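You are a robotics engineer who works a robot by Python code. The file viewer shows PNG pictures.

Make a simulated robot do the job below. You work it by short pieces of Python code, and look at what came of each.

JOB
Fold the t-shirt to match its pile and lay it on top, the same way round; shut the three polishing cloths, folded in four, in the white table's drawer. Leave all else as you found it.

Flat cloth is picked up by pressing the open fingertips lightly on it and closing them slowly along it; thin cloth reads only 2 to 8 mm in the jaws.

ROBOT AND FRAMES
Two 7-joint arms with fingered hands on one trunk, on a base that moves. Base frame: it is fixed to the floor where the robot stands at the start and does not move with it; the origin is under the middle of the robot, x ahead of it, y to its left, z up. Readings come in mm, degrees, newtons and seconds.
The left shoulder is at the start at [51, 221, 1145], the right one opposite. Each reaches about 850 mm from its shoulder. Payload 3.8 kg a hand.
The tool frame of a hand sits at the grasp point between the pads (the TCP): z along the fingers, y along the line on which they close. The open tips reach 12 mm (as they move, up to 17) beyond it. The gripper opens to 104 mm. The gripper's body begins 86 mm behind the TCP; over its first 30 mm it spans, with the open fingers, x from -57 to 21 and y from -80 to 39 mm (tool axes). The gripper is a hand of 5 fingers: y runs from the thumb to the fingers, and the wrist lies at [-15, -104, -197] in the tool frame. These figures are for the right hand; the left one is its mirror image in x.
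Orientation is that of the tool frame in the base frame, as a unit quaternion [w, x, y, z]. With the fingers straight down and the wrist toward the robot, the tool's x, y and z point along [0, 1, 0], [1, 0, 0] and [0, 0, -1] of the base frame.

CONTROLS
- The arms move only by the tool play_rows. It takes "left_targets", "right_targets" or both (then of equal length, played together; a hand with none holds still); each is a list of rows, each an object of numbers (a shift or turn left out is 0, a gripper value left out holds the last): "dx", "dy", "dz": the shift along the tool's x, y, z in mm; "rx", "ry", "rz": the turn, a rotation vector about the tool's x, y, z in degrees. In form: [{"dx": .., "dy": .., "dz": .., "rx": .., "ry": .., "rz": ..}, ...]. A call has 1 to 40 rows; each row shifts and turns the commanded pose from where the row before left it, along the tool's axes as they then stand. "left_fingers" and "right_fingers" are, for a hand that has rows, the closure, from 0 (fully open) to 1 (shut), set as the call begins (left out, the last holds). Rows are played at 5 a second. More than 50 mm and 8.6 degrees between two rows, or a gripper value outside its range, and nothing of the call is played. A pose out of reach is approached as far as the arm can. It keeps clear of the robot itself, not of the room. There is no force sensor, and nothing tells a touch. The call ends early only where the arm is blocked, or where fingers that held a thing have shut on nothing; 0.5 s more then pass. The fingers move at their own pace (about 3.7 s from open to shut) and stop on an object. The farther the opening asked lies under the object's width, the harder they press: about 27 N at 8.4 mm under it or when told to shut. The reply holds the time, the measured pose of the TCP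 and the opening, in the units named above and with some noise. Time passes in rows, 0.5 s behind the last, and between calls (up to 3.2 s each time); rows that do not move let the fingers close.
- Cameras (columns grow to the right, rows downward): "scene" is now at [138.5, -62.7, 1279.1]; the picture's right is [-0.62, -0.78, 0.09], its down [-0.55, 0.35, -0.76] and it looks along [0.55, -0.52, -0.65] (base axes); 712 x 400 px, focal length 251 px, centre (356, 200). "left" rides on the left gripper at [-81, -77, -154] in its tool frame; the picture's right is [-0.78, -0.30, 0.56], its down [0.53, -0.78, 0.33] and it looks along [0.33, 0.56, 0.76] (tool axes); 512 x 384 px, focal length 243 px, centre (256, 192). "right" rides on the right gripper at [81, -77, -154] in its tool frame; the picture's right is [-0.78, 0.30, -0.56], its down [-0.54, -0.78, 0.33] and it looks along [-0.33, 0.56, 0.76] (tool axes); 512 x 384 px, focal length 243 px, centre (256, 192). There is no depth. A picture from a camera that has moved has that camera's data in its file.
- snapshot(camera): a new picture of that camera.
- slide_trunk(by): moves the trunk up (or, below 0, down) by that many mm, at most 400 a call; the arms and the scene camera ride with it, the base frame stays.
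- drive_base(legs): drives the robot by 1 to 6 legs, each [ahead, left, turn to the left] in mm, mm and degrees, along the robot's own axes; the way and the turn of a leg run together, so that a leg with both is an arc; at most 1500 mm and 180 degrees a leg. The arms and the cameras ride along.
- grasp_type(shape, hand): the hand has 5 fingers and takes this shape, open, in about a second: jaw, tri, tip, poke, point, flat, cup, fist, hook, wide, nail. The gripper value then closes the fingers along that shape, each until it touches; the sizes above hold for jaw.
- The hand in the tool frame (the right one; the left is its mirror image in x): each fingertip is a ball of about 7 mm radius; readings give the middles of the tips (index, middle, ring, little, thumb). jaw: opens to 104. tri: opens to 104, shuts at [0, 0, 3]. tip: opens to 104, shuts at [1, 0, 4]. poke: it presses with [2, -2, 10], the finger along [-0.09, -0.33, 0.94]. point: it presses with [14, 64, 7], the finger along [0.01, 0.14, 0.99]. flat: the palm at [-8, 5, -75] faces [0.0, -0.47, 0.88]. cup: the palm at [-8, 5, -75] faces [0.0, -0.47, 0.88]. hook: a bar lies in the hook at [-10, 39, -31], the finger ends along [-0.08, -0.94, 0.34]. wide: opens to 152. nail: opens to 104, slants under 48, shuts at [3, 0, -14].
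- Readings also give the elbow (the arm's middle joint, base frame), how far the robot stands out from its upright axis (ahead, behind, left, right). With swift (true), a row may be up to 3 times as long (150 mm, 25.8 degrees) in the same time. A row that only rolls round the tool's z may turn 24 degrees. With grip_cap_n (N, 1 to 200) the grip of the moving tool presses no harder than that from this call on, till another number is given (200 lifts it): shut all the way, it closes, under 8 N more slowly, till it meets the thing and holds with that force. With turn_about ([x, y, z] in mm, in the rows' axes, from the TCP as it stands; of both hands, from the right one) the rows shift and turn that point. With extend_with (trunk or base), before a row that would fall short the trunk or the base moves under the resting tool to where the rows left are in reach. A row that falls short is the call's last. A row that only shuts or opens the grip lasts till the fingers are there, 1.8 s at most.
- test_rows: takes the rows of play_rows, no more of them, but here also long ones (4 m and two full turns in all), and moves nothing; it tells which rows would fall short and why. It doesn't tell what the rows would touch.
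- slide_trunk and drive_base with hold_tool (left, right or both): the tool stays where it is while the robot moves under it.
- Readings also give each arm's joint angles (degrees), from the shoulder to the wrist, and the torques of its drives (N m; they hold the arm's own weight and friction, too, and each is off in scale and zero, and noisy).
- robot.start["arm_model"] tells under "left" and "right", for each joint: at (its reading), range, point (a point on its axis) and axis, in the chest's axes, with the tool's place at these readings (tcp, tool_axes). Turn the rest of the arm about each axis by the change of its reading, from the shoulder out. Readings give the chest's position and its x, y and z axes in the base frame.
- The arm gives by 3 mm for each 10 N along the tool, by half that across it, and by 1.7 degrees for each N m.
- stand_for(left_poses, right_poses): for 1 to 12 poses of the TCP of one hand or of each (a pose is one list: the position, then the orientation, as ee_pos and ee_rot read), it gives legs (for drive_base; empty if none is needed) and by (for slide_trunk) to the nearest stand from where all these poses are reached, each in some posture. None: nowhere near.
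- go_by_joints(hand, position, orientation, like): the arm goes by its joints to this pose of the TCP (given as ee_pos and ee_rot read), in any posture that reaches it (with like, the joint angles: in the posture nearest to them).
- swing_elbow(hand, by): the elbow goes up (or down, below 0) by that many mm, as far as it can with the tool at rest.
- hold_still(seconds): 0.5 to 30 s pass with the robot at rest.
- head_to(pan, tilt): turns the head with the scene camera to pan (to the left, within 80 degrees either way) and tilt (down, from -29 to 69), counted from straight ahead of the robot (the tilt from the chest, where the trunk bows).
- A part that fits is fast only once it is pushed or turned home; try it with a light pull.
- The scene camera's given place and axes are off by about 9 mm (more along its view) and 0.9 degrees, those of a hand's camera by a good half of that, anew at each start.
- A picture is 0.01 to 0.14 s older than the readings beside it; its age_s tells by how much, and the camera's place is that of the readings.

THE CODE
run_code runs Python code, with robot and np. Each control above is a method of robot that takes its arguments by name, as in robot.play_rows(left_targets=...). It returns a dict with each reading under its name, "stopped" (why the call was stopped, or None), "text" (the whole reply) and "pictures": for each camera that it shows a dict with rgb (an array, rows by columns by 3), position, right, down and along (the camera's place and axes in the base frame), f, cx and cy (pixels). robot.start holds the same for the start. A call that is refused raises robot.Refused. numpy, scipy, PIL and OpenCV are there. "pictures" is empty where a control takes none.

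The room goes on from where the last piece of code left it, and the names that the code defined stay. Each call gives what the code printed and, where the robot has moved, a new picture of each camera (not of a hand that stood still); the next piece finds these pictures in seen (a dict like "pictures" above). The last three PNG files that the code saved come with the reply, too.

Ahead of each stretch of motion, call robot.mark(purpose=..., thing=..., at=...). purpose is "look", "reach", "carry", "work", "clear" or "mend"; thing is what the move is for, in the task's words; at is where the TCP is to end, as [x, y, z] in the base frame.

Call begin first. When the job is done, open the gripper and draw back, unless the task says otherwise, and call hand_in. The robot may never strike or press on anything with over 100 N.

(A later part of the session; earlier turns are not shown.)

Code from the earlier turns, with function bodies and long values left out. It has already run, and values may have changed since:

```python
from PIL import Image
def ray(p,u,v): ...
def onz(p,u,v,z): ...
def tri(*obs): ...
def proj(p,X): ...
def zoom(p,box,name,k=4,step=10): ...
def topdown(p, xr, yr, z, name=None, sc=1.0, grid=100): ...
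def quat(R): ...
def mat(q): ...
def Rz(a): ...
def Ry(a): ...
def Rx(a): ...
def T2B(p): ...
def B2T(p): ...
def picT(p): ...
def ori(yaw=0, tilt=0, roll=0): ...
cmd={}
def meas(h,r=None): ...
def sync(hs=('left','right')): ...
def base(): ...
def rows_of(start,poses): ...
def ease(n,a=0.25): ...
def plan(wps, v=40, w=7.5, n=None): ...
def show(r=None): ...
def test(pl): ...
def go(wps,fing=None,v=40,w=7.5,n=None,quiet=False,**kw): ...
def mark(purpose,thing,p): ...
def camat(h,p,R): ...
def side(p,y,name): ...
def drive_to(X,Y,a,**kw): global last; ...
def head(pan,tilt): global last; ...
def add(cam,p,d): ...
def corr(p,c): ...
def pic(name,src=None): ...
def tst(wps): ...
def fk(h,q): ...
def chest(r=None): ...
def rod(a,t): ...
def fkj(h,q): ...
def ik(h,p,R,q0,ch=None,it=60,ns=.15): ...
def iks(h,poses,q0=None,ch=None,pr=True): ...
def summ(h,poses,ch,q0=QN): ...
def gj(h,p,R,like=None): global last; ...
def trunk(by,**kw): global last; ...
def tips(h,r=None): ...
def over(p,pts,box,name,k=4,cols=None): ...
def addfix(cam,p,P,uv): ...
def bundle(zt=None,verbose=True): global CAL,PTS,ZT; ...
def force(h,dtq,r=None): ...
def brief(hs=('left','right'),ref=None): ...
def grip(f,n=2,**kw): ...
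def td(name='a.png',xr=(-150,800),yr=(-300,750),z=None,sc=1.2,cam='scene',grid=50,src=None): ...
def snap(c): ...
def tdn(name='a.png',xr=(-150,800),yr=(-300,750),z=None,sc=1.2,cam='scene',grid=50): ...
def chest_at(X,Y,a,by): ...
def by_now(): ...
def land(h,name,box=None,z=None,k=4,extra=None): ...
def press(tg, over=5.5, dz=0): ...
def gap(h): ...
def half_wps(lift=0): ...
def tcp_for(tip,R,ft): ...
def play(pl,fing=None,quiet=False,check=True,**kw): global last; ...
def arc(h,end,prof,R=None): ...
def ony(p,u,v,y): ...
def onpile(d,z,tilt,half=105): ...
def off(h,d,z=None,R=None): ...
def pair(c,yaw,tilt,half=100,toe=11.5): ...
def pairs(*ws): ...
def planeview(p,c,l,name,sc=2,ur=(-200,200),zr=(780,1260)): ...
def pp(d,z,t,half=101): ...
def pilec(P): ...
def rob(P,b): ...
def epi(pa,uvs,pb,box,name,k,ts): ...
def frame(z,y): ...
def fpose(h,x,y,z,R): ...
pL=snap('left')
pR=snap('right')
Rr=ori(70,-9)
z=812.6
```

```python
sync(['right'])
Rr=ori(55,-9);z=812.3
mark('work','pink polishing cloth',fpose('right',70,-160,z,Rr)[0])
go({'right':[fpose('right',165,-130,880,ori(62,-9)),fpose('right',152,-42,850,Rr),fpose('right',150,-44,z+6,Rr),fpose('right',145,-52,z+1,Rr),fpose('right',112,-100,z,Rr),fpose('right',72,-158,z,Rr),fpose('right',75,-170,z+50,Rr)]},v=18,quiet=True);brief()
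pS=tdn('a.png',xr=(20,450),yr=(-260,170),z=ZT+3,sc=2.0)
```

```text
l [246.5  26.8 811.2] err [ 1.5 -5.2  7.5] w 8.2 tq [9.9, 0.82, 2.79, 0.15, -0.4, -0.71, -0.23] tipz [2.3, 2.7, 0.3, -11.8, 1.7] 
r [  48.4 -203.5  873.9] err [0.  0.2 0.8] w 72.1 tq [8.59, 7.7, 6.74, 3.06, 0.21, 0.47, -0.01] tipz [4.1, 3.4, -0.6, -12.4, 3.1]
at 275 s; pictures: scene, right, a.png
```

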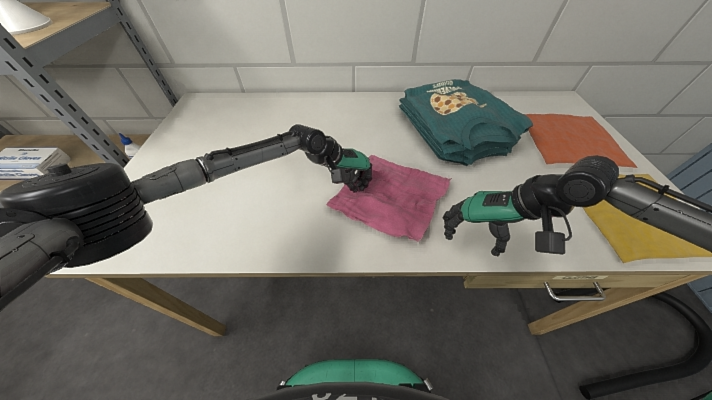

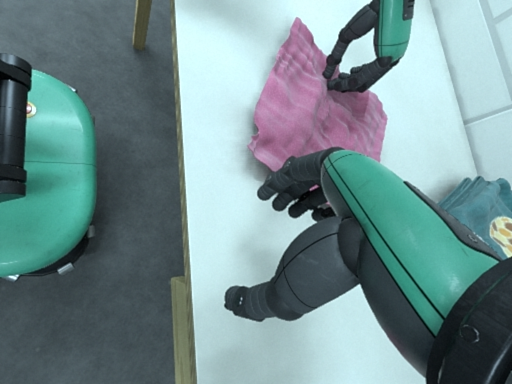

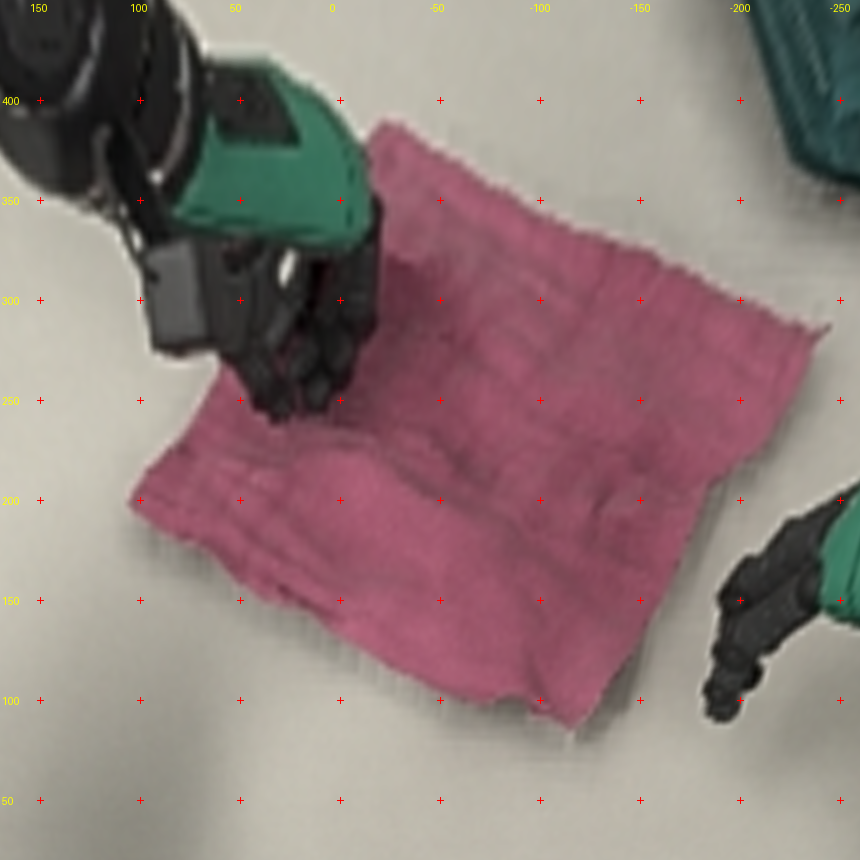

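```python
zl=cmd['left'][0][2]+2.5
mark('work','pink polishing cloth',[180,185,812])
go({'left':[([218,110,zl],ori(-45,1)),([180,185,zl],ori(-30,1))]},v=18,quiet=True);brief(['left'])
pS=tdn('a.png',xr=(20,450),yr=(-150,280),z=ZT+3,sc=2.0)
```

```text
l [181.4 180.4 811.5] err [ 1.4 -4.6  5.3] w 6.5 tq [8.76, 3.17, 5.12, 1.48, -0.08, -0.49, -0.2] tipz [4.5, 4.2, 0.3, -11.6, 1.5]
at 277 s; pictures: scene, left, a.png
```

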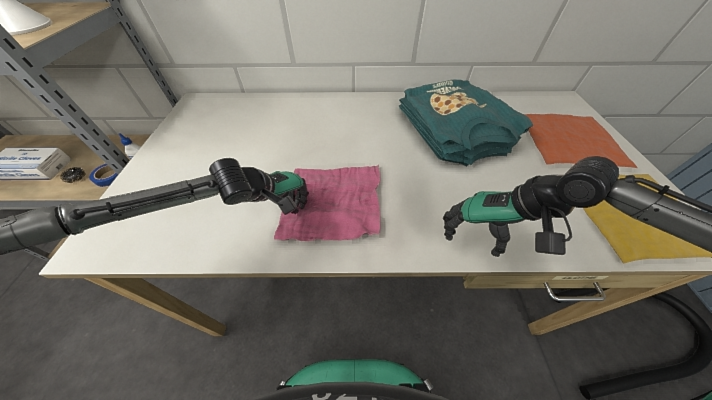

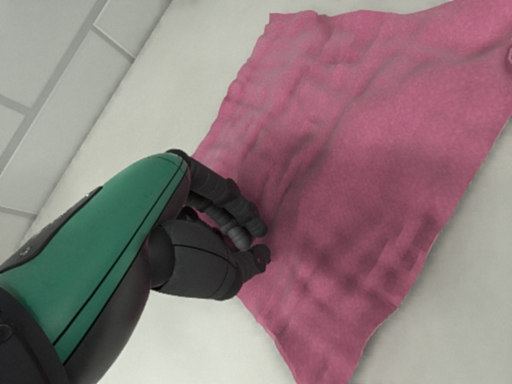

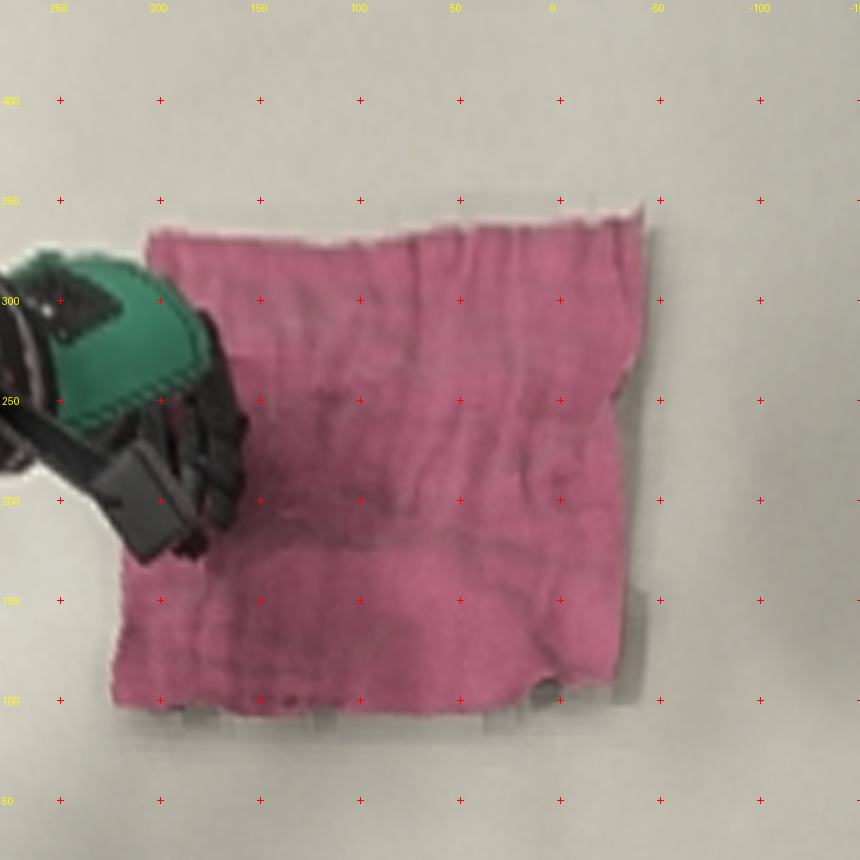

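```python
mark('reach','pink polishing cloth',[305,180,840])
go({'left':[([184,183,845],ori(-27)),([304,181,842],ori(-12))],'right':[([120,-140,885],ori(42,-5)),([311,-16,845],ori(12))]},fing={'left':.68,'right':.68},v=28,quiet=True);sync();brief()
pL=land('left','a.png',z=ZT+3);pR=land('right','b.png',z=ZT+5)
```

```text
l [304.1 178.1 842.7] err [0. 0. 0.] w 32.0 tq [16.65, 0.6, 8.47, 2.51, -0.45, 0.55, -0.07] tipz [4.0, 3.8, -0.4, -12.3, 2.9] 
r [309.7 -14.9 845.3] err [0. 0. 0.] w 32.6 tq [16.6, -0.43, 4.72, 6.26, -0.39, 0.58, 0.01] tipz [3.6, 3.3, 0.1, -11.9, 3.2]
at 281 s; pictures: scene, right, left, a.png, b.png
```

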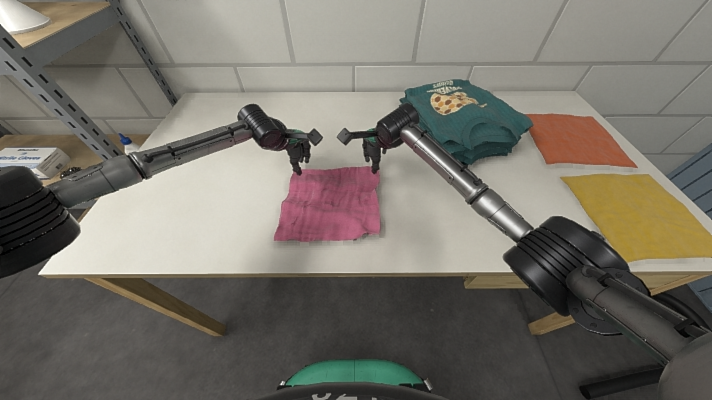

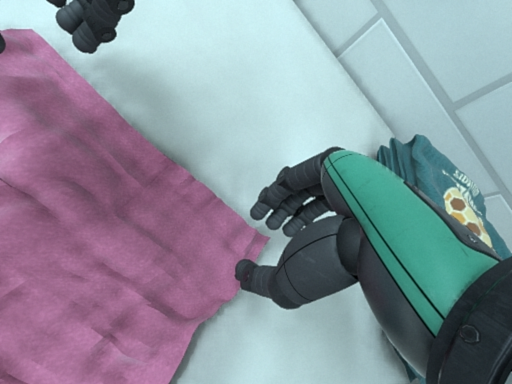

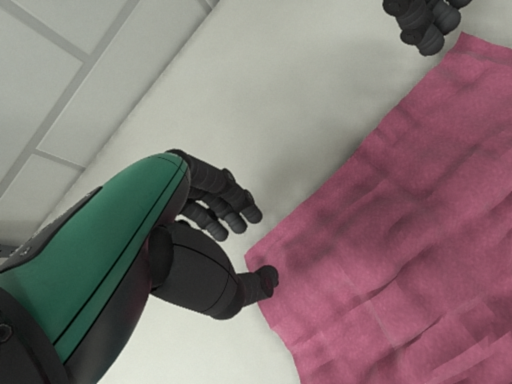

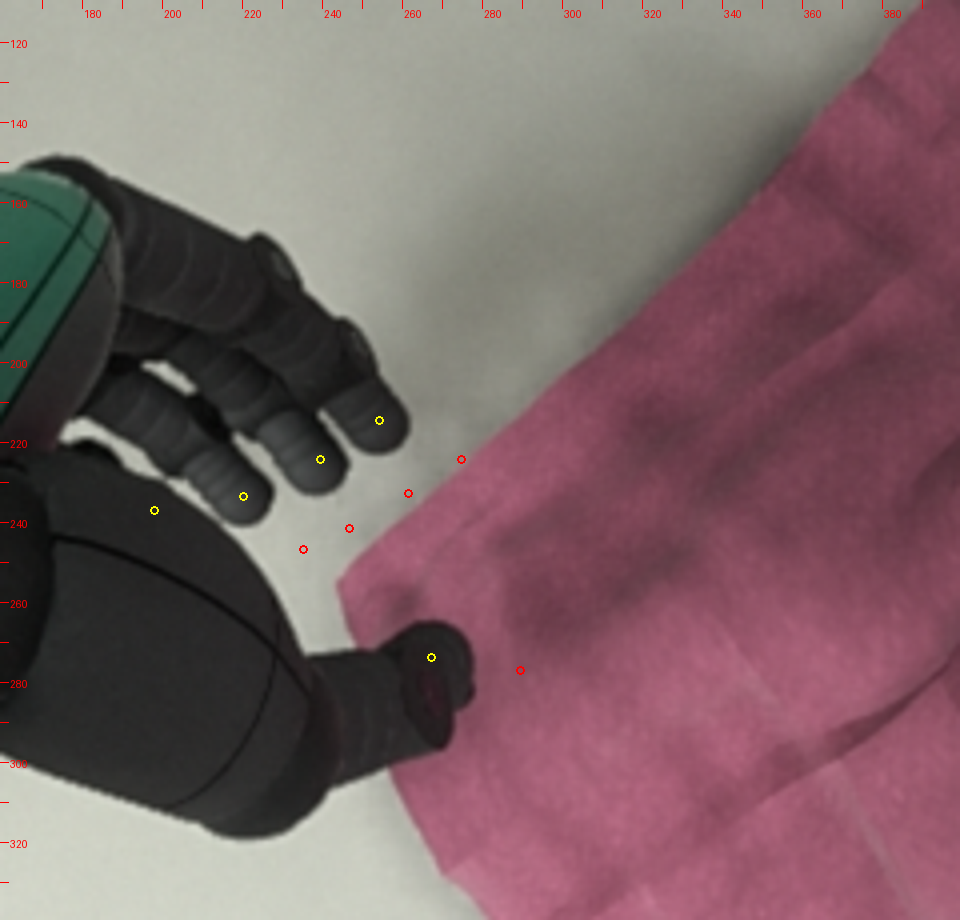

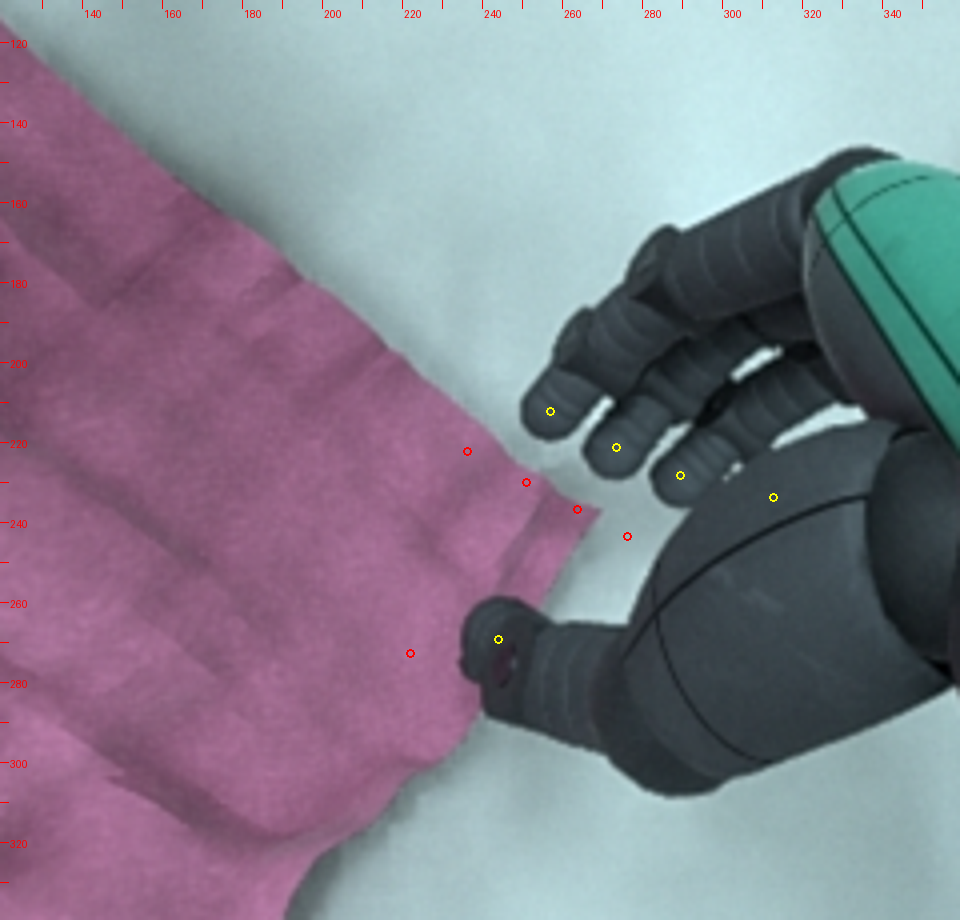

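```python
ZC={'left':811.5,'right':815.5}
mark('work','pink polishing cloth',[295,180,811])
press({'left':(295,180,ori(-12)),'right':(306,-16,ori(12))},over=5)
grip({'left':1,'right':1},grip_cap_n=10);print(gap('left'),gap('right'))
zoom(snap('left'),(190,170,340,310),'a.png',5);zoom(snap('right'),(170,170,320,310),'b.png',5)
pS=tdn('c.png',xr=(20,450),yr=(-150,280),z=ZT+3,sc=2.0)
```

```text
pressed by {'left': np.float64(5.5), 'right': np.float64(4.8)} {'left': np.float64(812.0), 'right': np.float64(815.3)}
([14.0, 16.8], 12.2) ([14.7, 18.7], 13.9)
at 286 s; pictures: scene, right, left, a.png, b.png, c.png
```

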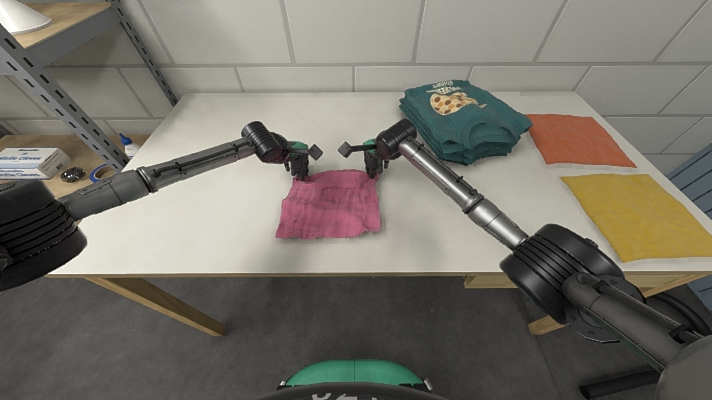

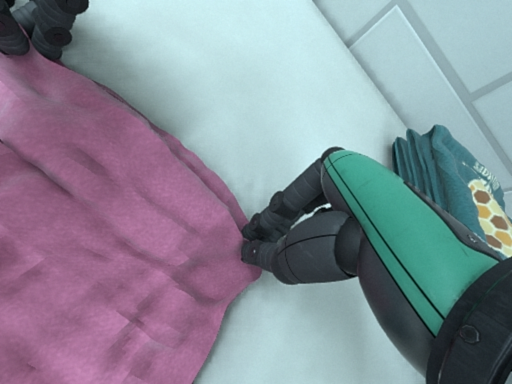

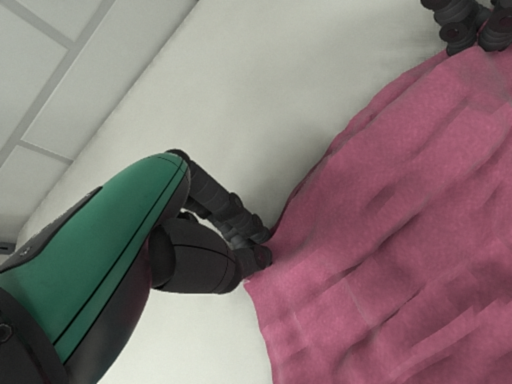

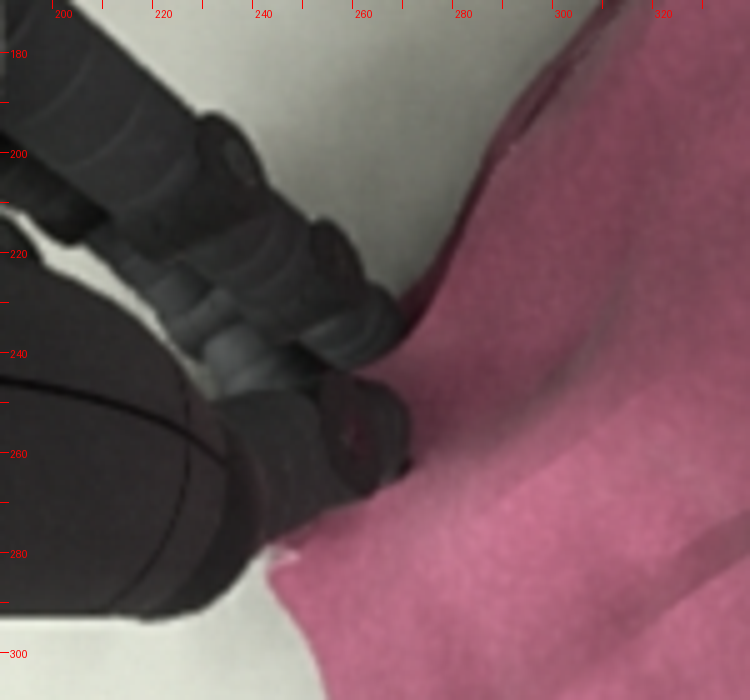

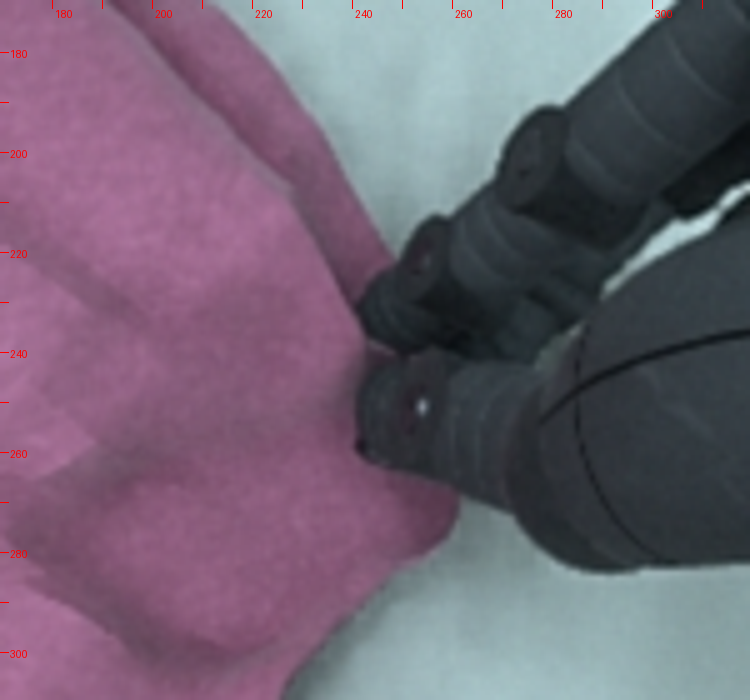

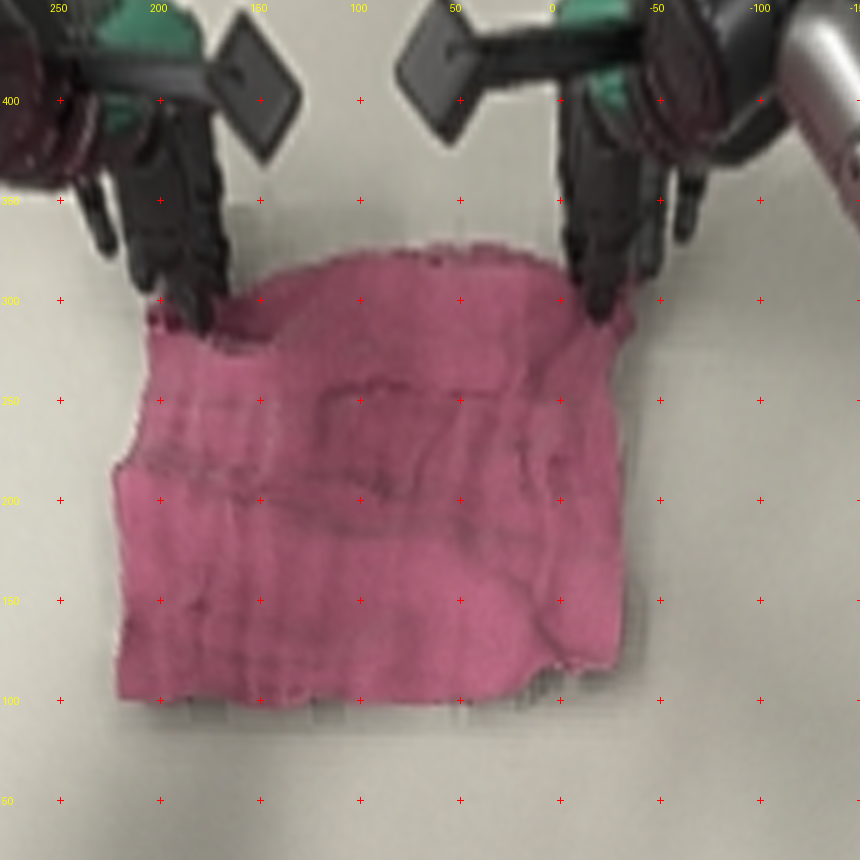

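```python
import inspect
brief(['left','right'])
```

```text
l [295.6 179.6 812.8] err [ 0.6 -0.4  6.3] w 0.0 tq [10.83, 0.14, 4.52, 1.43, 0.21, -0.25, -0.13] tipz [4.8, 4.6, -0.2, -11.8, 4.6] 
r [305.8 -14.9 816.3] err [-0.2  1.1  5.8] w 0.0 tq [12.21, -0.25, 2.62, 3.51, -0.17, -0.08, -0.12] tipz [4.0, 4.1, -0.1, -12.3, 4.3]
at 286 s; pictures: none, as the robot has not moved
```

```python
p=tdn('a.png',xr=(-50,450),yr=(-150,350),sc=1.6)
Image.fromarray(snap('left')['rgb']).save('b.png');Image.fromarray(snap('right')['rgb']).save('c.png')
print(cmd, gap('left'),gap('right'))
```

```text
{'left': (array([295. , 180. , 806.5]), array([[ 0.2,  1. ,  0. ],
       [ 1. , -0.2,  0. ],
       [ 0. ,  0. , -1. ]])), 'right': (array([306. , -16. , 810.5]), array([[-0.2,  1. ,  0. ],
       [ 1. ,  0.2,  0. ],
       [ 0. ,  0. , -1. ]]))} ([14.0, 16.8], 12.2) ([14.7, 18.7], 13.9)
at 286 s; pictures: a.png, b.png, c.png
```

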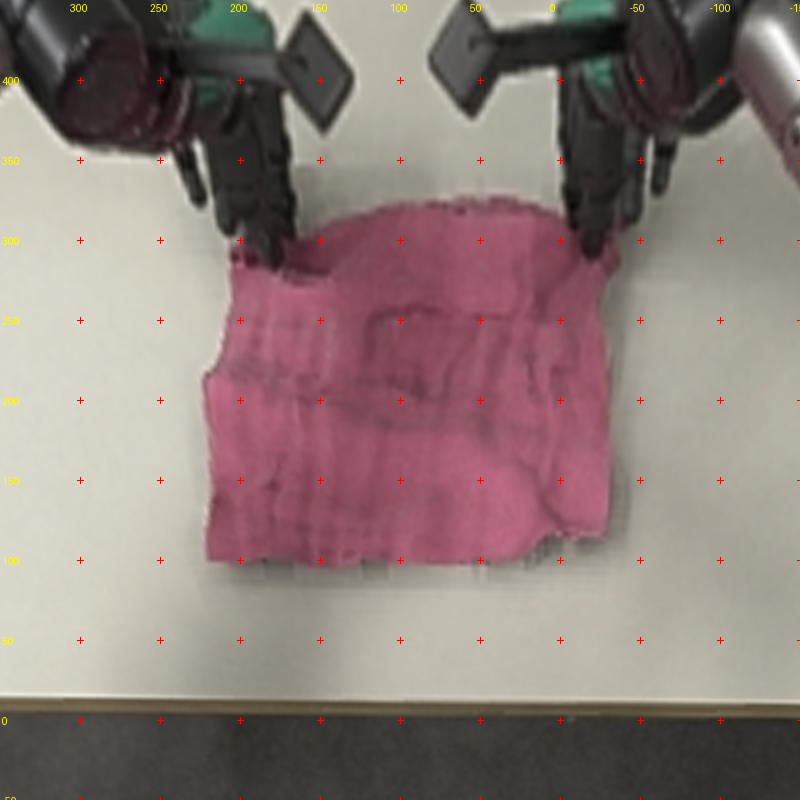

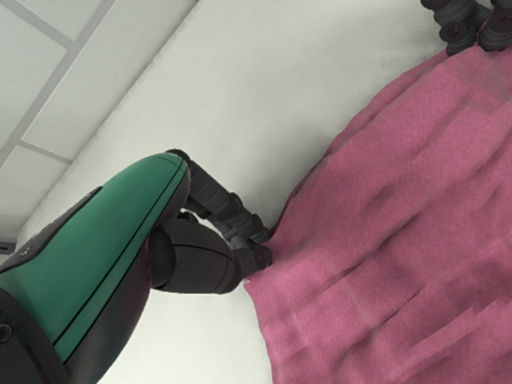

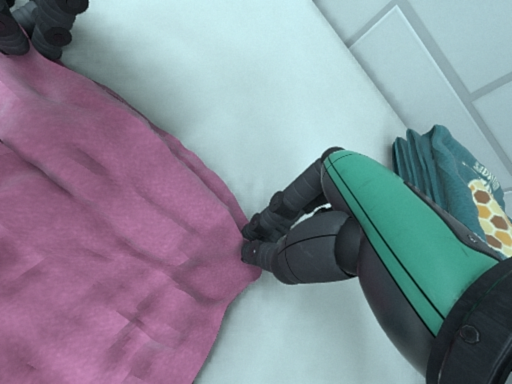

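```python
def Rt_(h,t): return Ry(-t)@ori(-12 if h=='left' else 12)
E={'left':(153,191),'right':(158,-4)}
prof=[(0.10,838),(0.42,868),(0.78,860),(1,832)];tl=[5,17,29,35]
W={h:arc(h,E[h],[(f,z+(2 if h=='right' else -1)) for f,z in prof],[Rt_(h,t) for t in tl]) for h in E}
pl=plan(W,v=22)
print(len(pl['left']));print(test(pl))
mark('work','pink polishing cloth',[153,191,832])
k=int(len(pl['left'])*0.72)
play(pl if False else {h:l[:k] for h,l in pl.items()})
rest={h:l[k:] for h,l in pl.items()}
p=tdn('a.png',xr=(-50,450),yr=(-150,350),sc=1.6)
```

```text
11
['every row is in reach']
None
t 288.0 stopped None base [-317.7   45.2    0. ] chest [-326.9   43.2 1220.1] bow 4.2 [-291.0, 165.0] out [560.0, 370.0, 520.0, 410.0]
left [201.8 187.1 863.3] err [-0.1 -0.1 -0. ] 0.3deg w 0.0 q [50.4, 55.4, -79.4, 114.7, -7.1, -51.3, 78.3] tq [10.84, 2.33, 8.1, 4.85, -0.75, 0.09, -0.16] elb [-146.3  487.6 1090. ]
right [208.9  -8.8 866.6] err [-0.  -0.7  0.3] 0.2deg w 0.0 q [23.8, 27.5, -48.1, 109.0, -12.7, -57.2, 48.0] tq [10.69, 0.68, 4.56, 6.98, -0.89, 0.68, 0.01] elb [-179.6 -293.6  971.2]
at 288 s; pictures: scene, right, left, a.png
```

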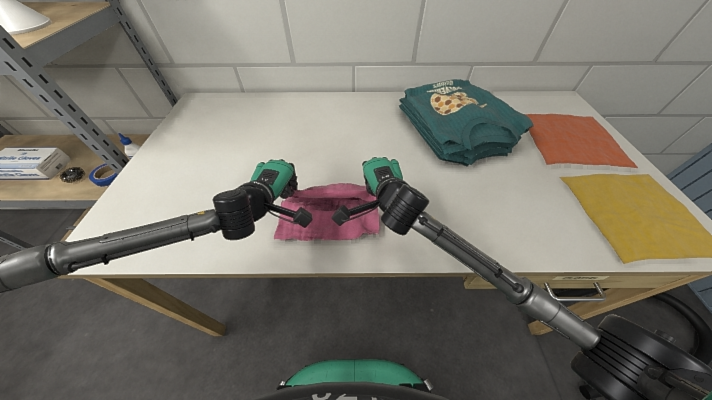

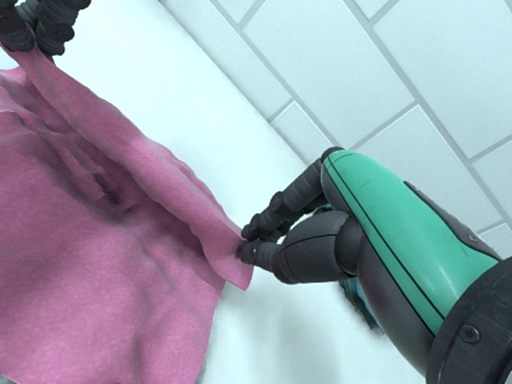

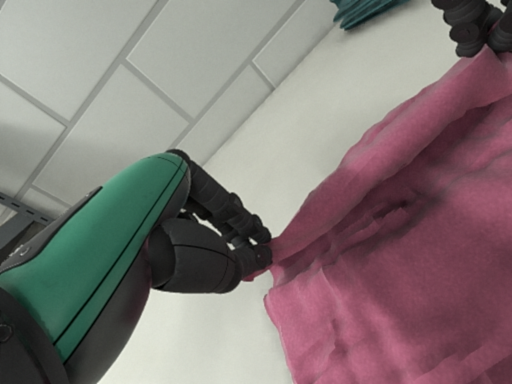

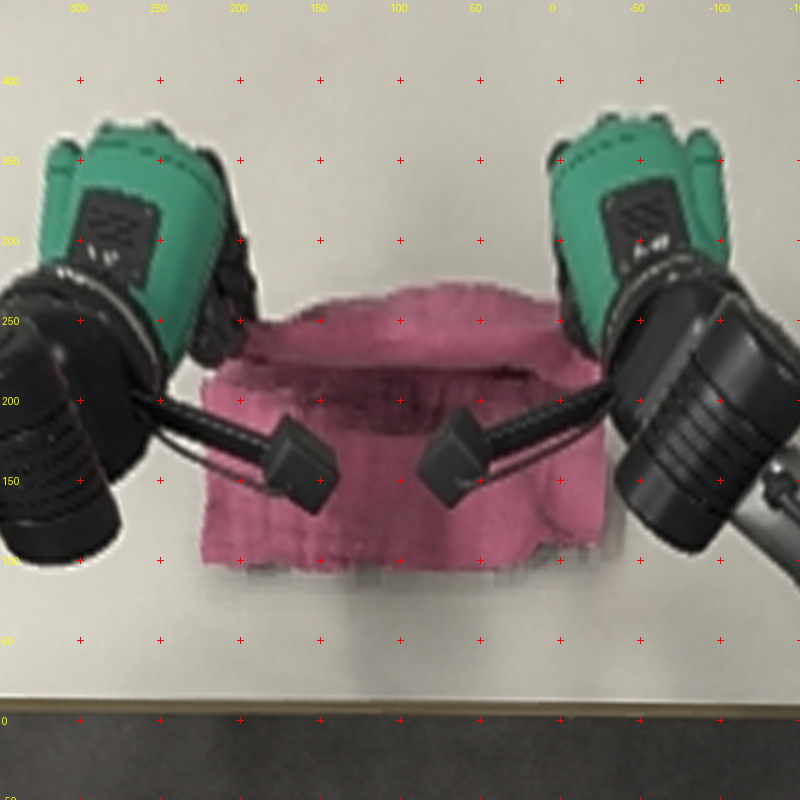

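```python
pl_=snap('left');pr_=snap('right')
zoom(pl_,(180,140,512,384),'a.png',3);zoom(pr_,(0,0,330,384),'b.png',3);zoom(pl_,(380,0,512,130),'c.png',6)
```

```text
at 288 s; pictures: a.png, b.png, c.png
```

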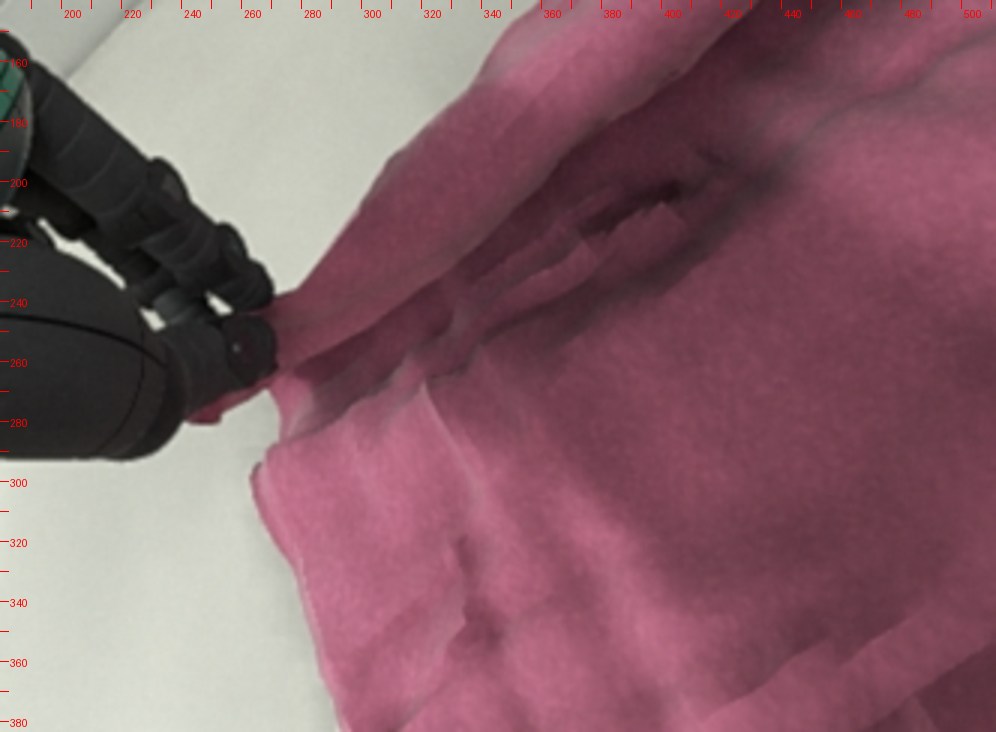

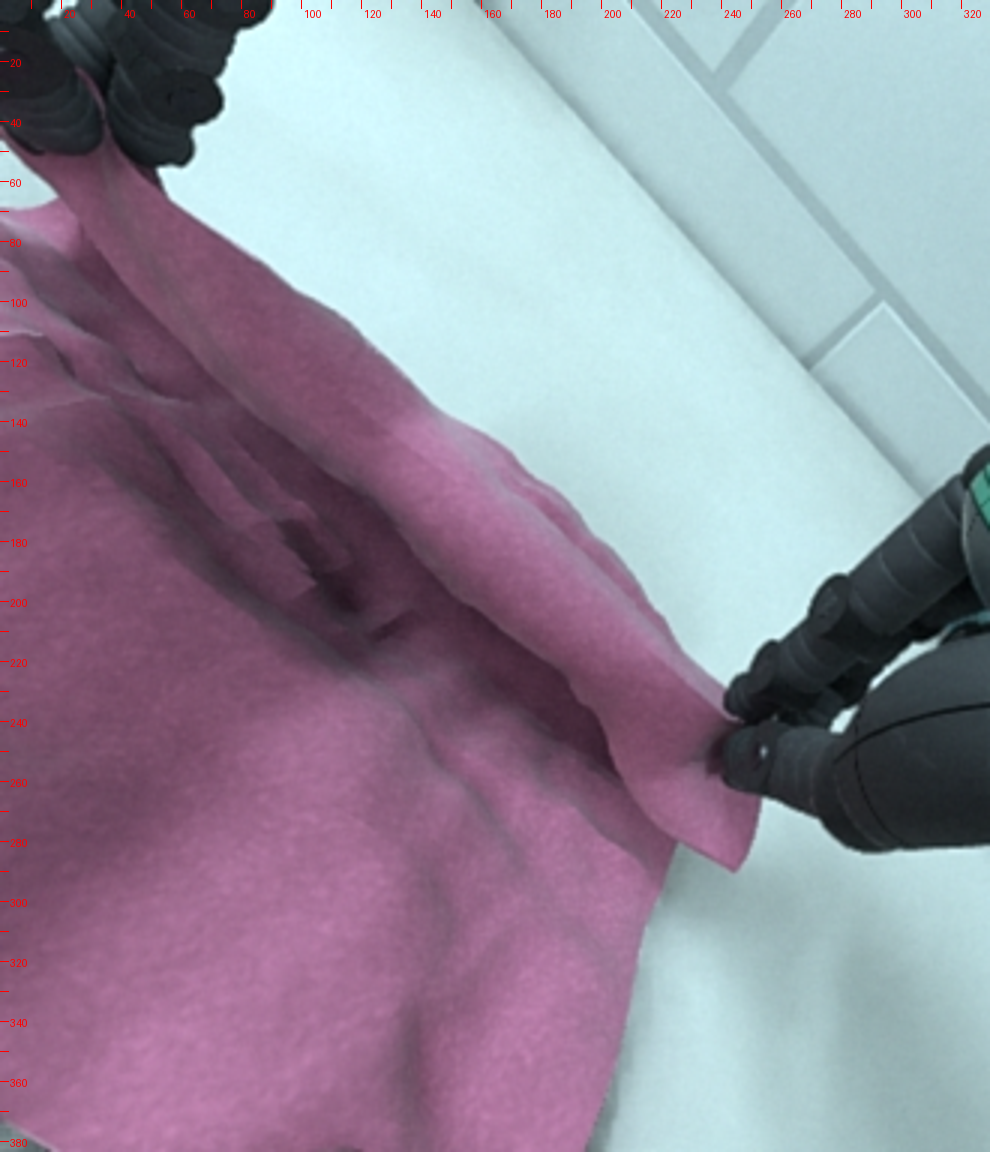

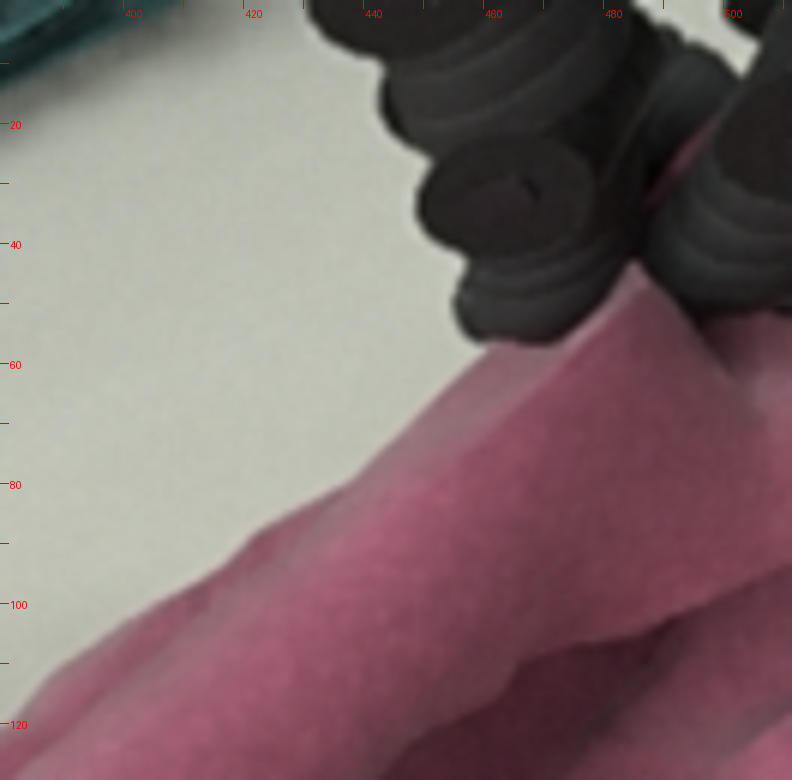

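```python
play(rest)
p=tdn('a.png',xr=(-50,350),yr=(-100,300),sc=2)
pl_=snap('left');pr_=snap('right')
zoom(pl_,(180,0,512,384),'b.png',3);zoom(pr_,(0,0,330,384),'c.png',3)
```

```text
t 289.5 stopped None base [-317.7   45.2    0. ] chest [-327.2   43.  1219.7] bow 4.2 [-291.0, 165.0] out [500.0, 370.0, 520.0, 420.0]
left [152.8 191.3 830.9] err [-0.2  0.3 -0.1] 0.1deg w 0.0 q [37.4, 57.3, -81.1, 117.1, -37.4, -54.9, 94.5] tq [9.16, 3.39, 7.06, 4.88, -0.75, -0.21, -0.22] elb [-184.2  493.5 1067.1]
right [157.8  -4.4 835. ] err [-0.2 -0.4  1. ] 0.4deg w 0.0 q [10.9, 29.3, -50.9, 111.8, -39.8, -50.1, 63.1] tq [8.47, 0.35, 3.59, 7.12, -0.79, 0.3, -0.06] elb [-238.6 -300.5  954.9]
at 289 s; pictures: scene, right, left, a.png, b.png, c.png
```

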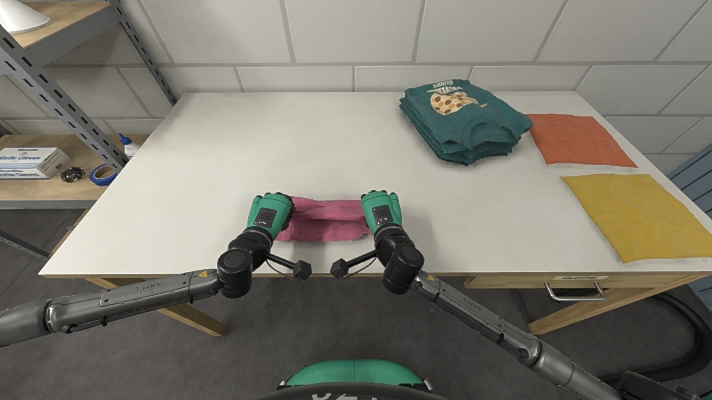

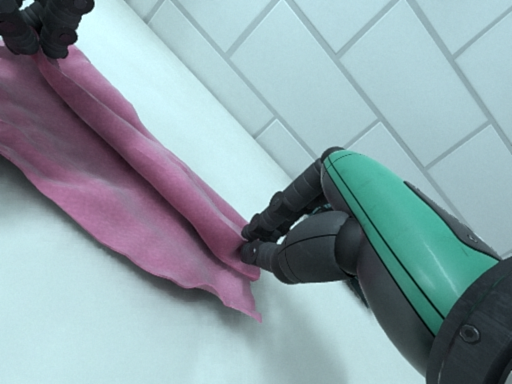

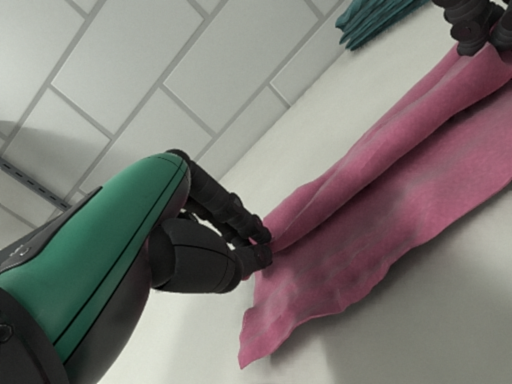

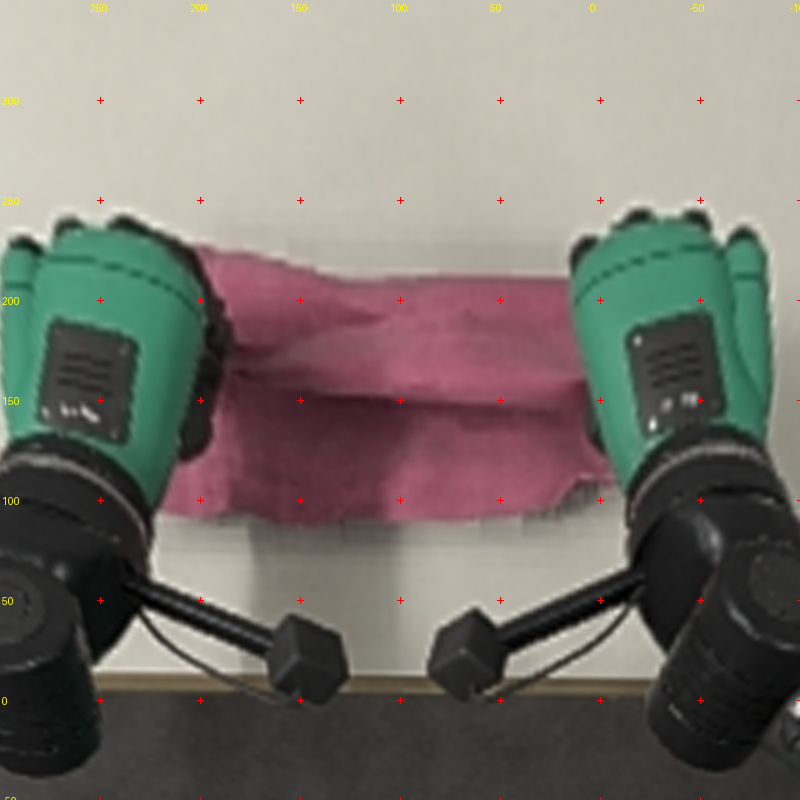

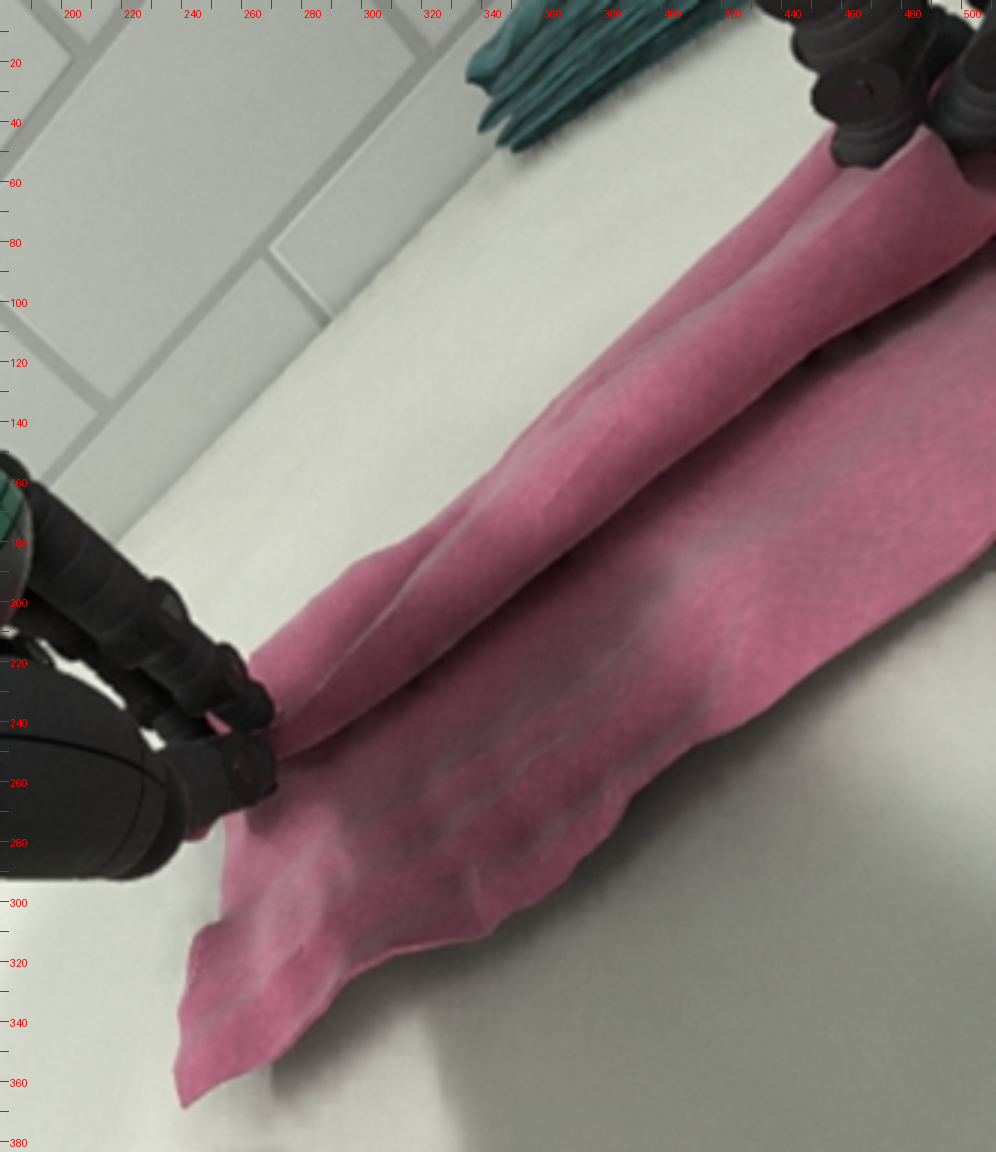

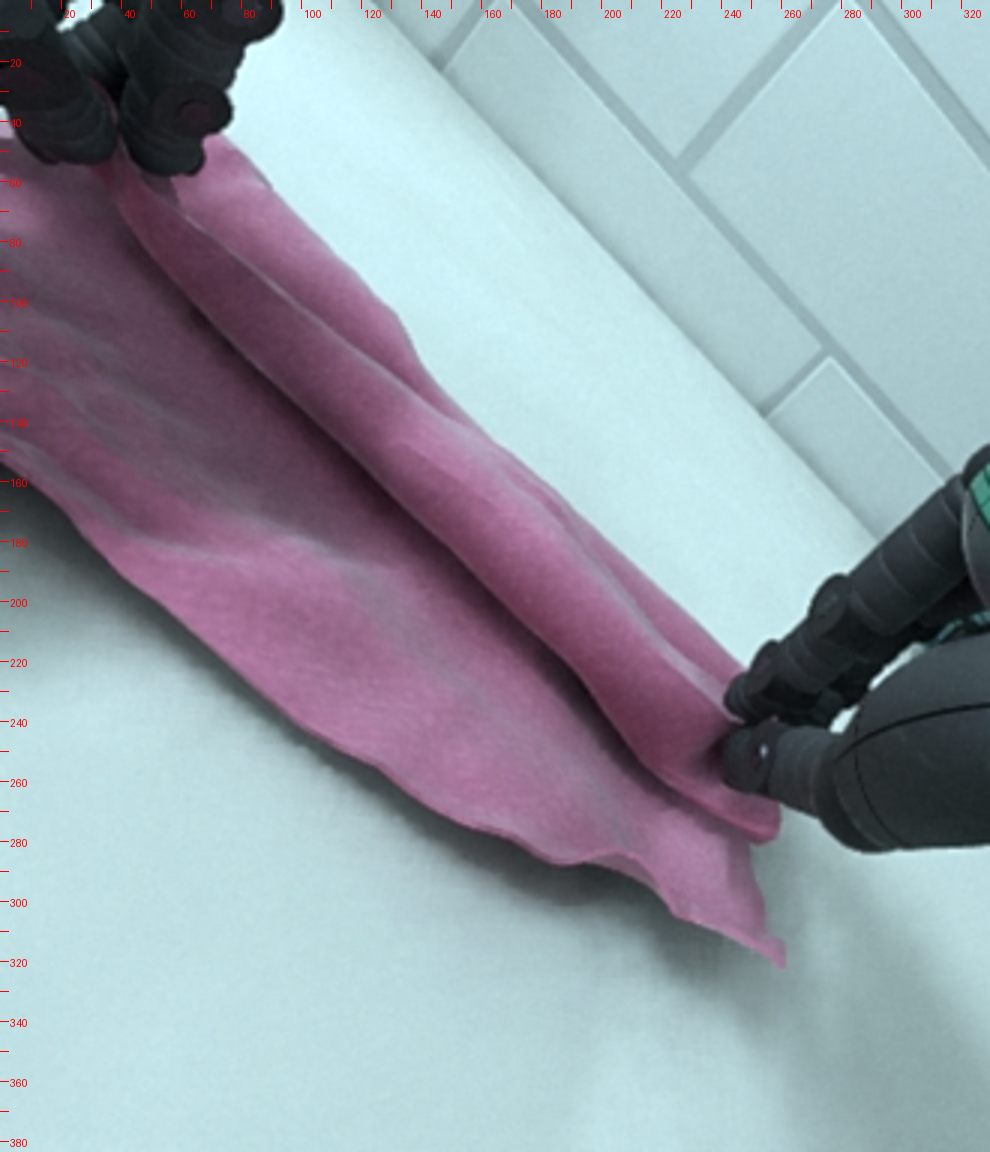

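```python
W={'left':[([140,191,836],Rt_('left',43)),([126,191,829],Rt_('left',50))],'right':[([144,-5,839],Rt_('right',43)),([129,-5,832],Rt_('right',50))]}
pl=plan(W,v=15,w=5);print(len(pl['left']));test(pl)
mark('work','pink polishing cloth',[126,191,829])
play(pl)
p=tdn('a.png',xr=(-50,350),yr=(-100,300),sc=2)
pl_=snap('left');pr_=snap('right')
zoom(pl_,(180,0,512,384),'b.png',2);zoom(pr_,(0,0,330,384),'c.png',2)
```

```text
4
['every row is in reach']
t 290.8 stopped None base [-317.7   45.2    0. ] chest [-327.3   43.  1219.7] bow 4.2 [-291.0, 165.0] out [460.0, 370.0, 510.0, 420.0]
left [125.6 190.6 828.9] err [-0.4 -0.4 -0.1] 0.2deg w 0.0 q [29.1, 55.3, -83.7, 112.9, -65.8, -63.7, 108.4] tq [8.06, 2.83, 5.88, 5.71, -0.9, -0.57, -0.17] elb [-204.3  487.3 1045. ]
right [128.5  -5.3 832.8] err [-0.5 -0.3  0.8] 0.3deg w 0.0 q [2.4, 29.6, -52.8, 108.3, -75.4, -47.2, 86.8] tq [5.58, 0.67, 2.45, 7.49, -0.96, -0.26, -0.04] elb [-278.7 -301.5  951. ]
at 291 s; pictures: scene, right, left, a.png, b.png, c.png
```

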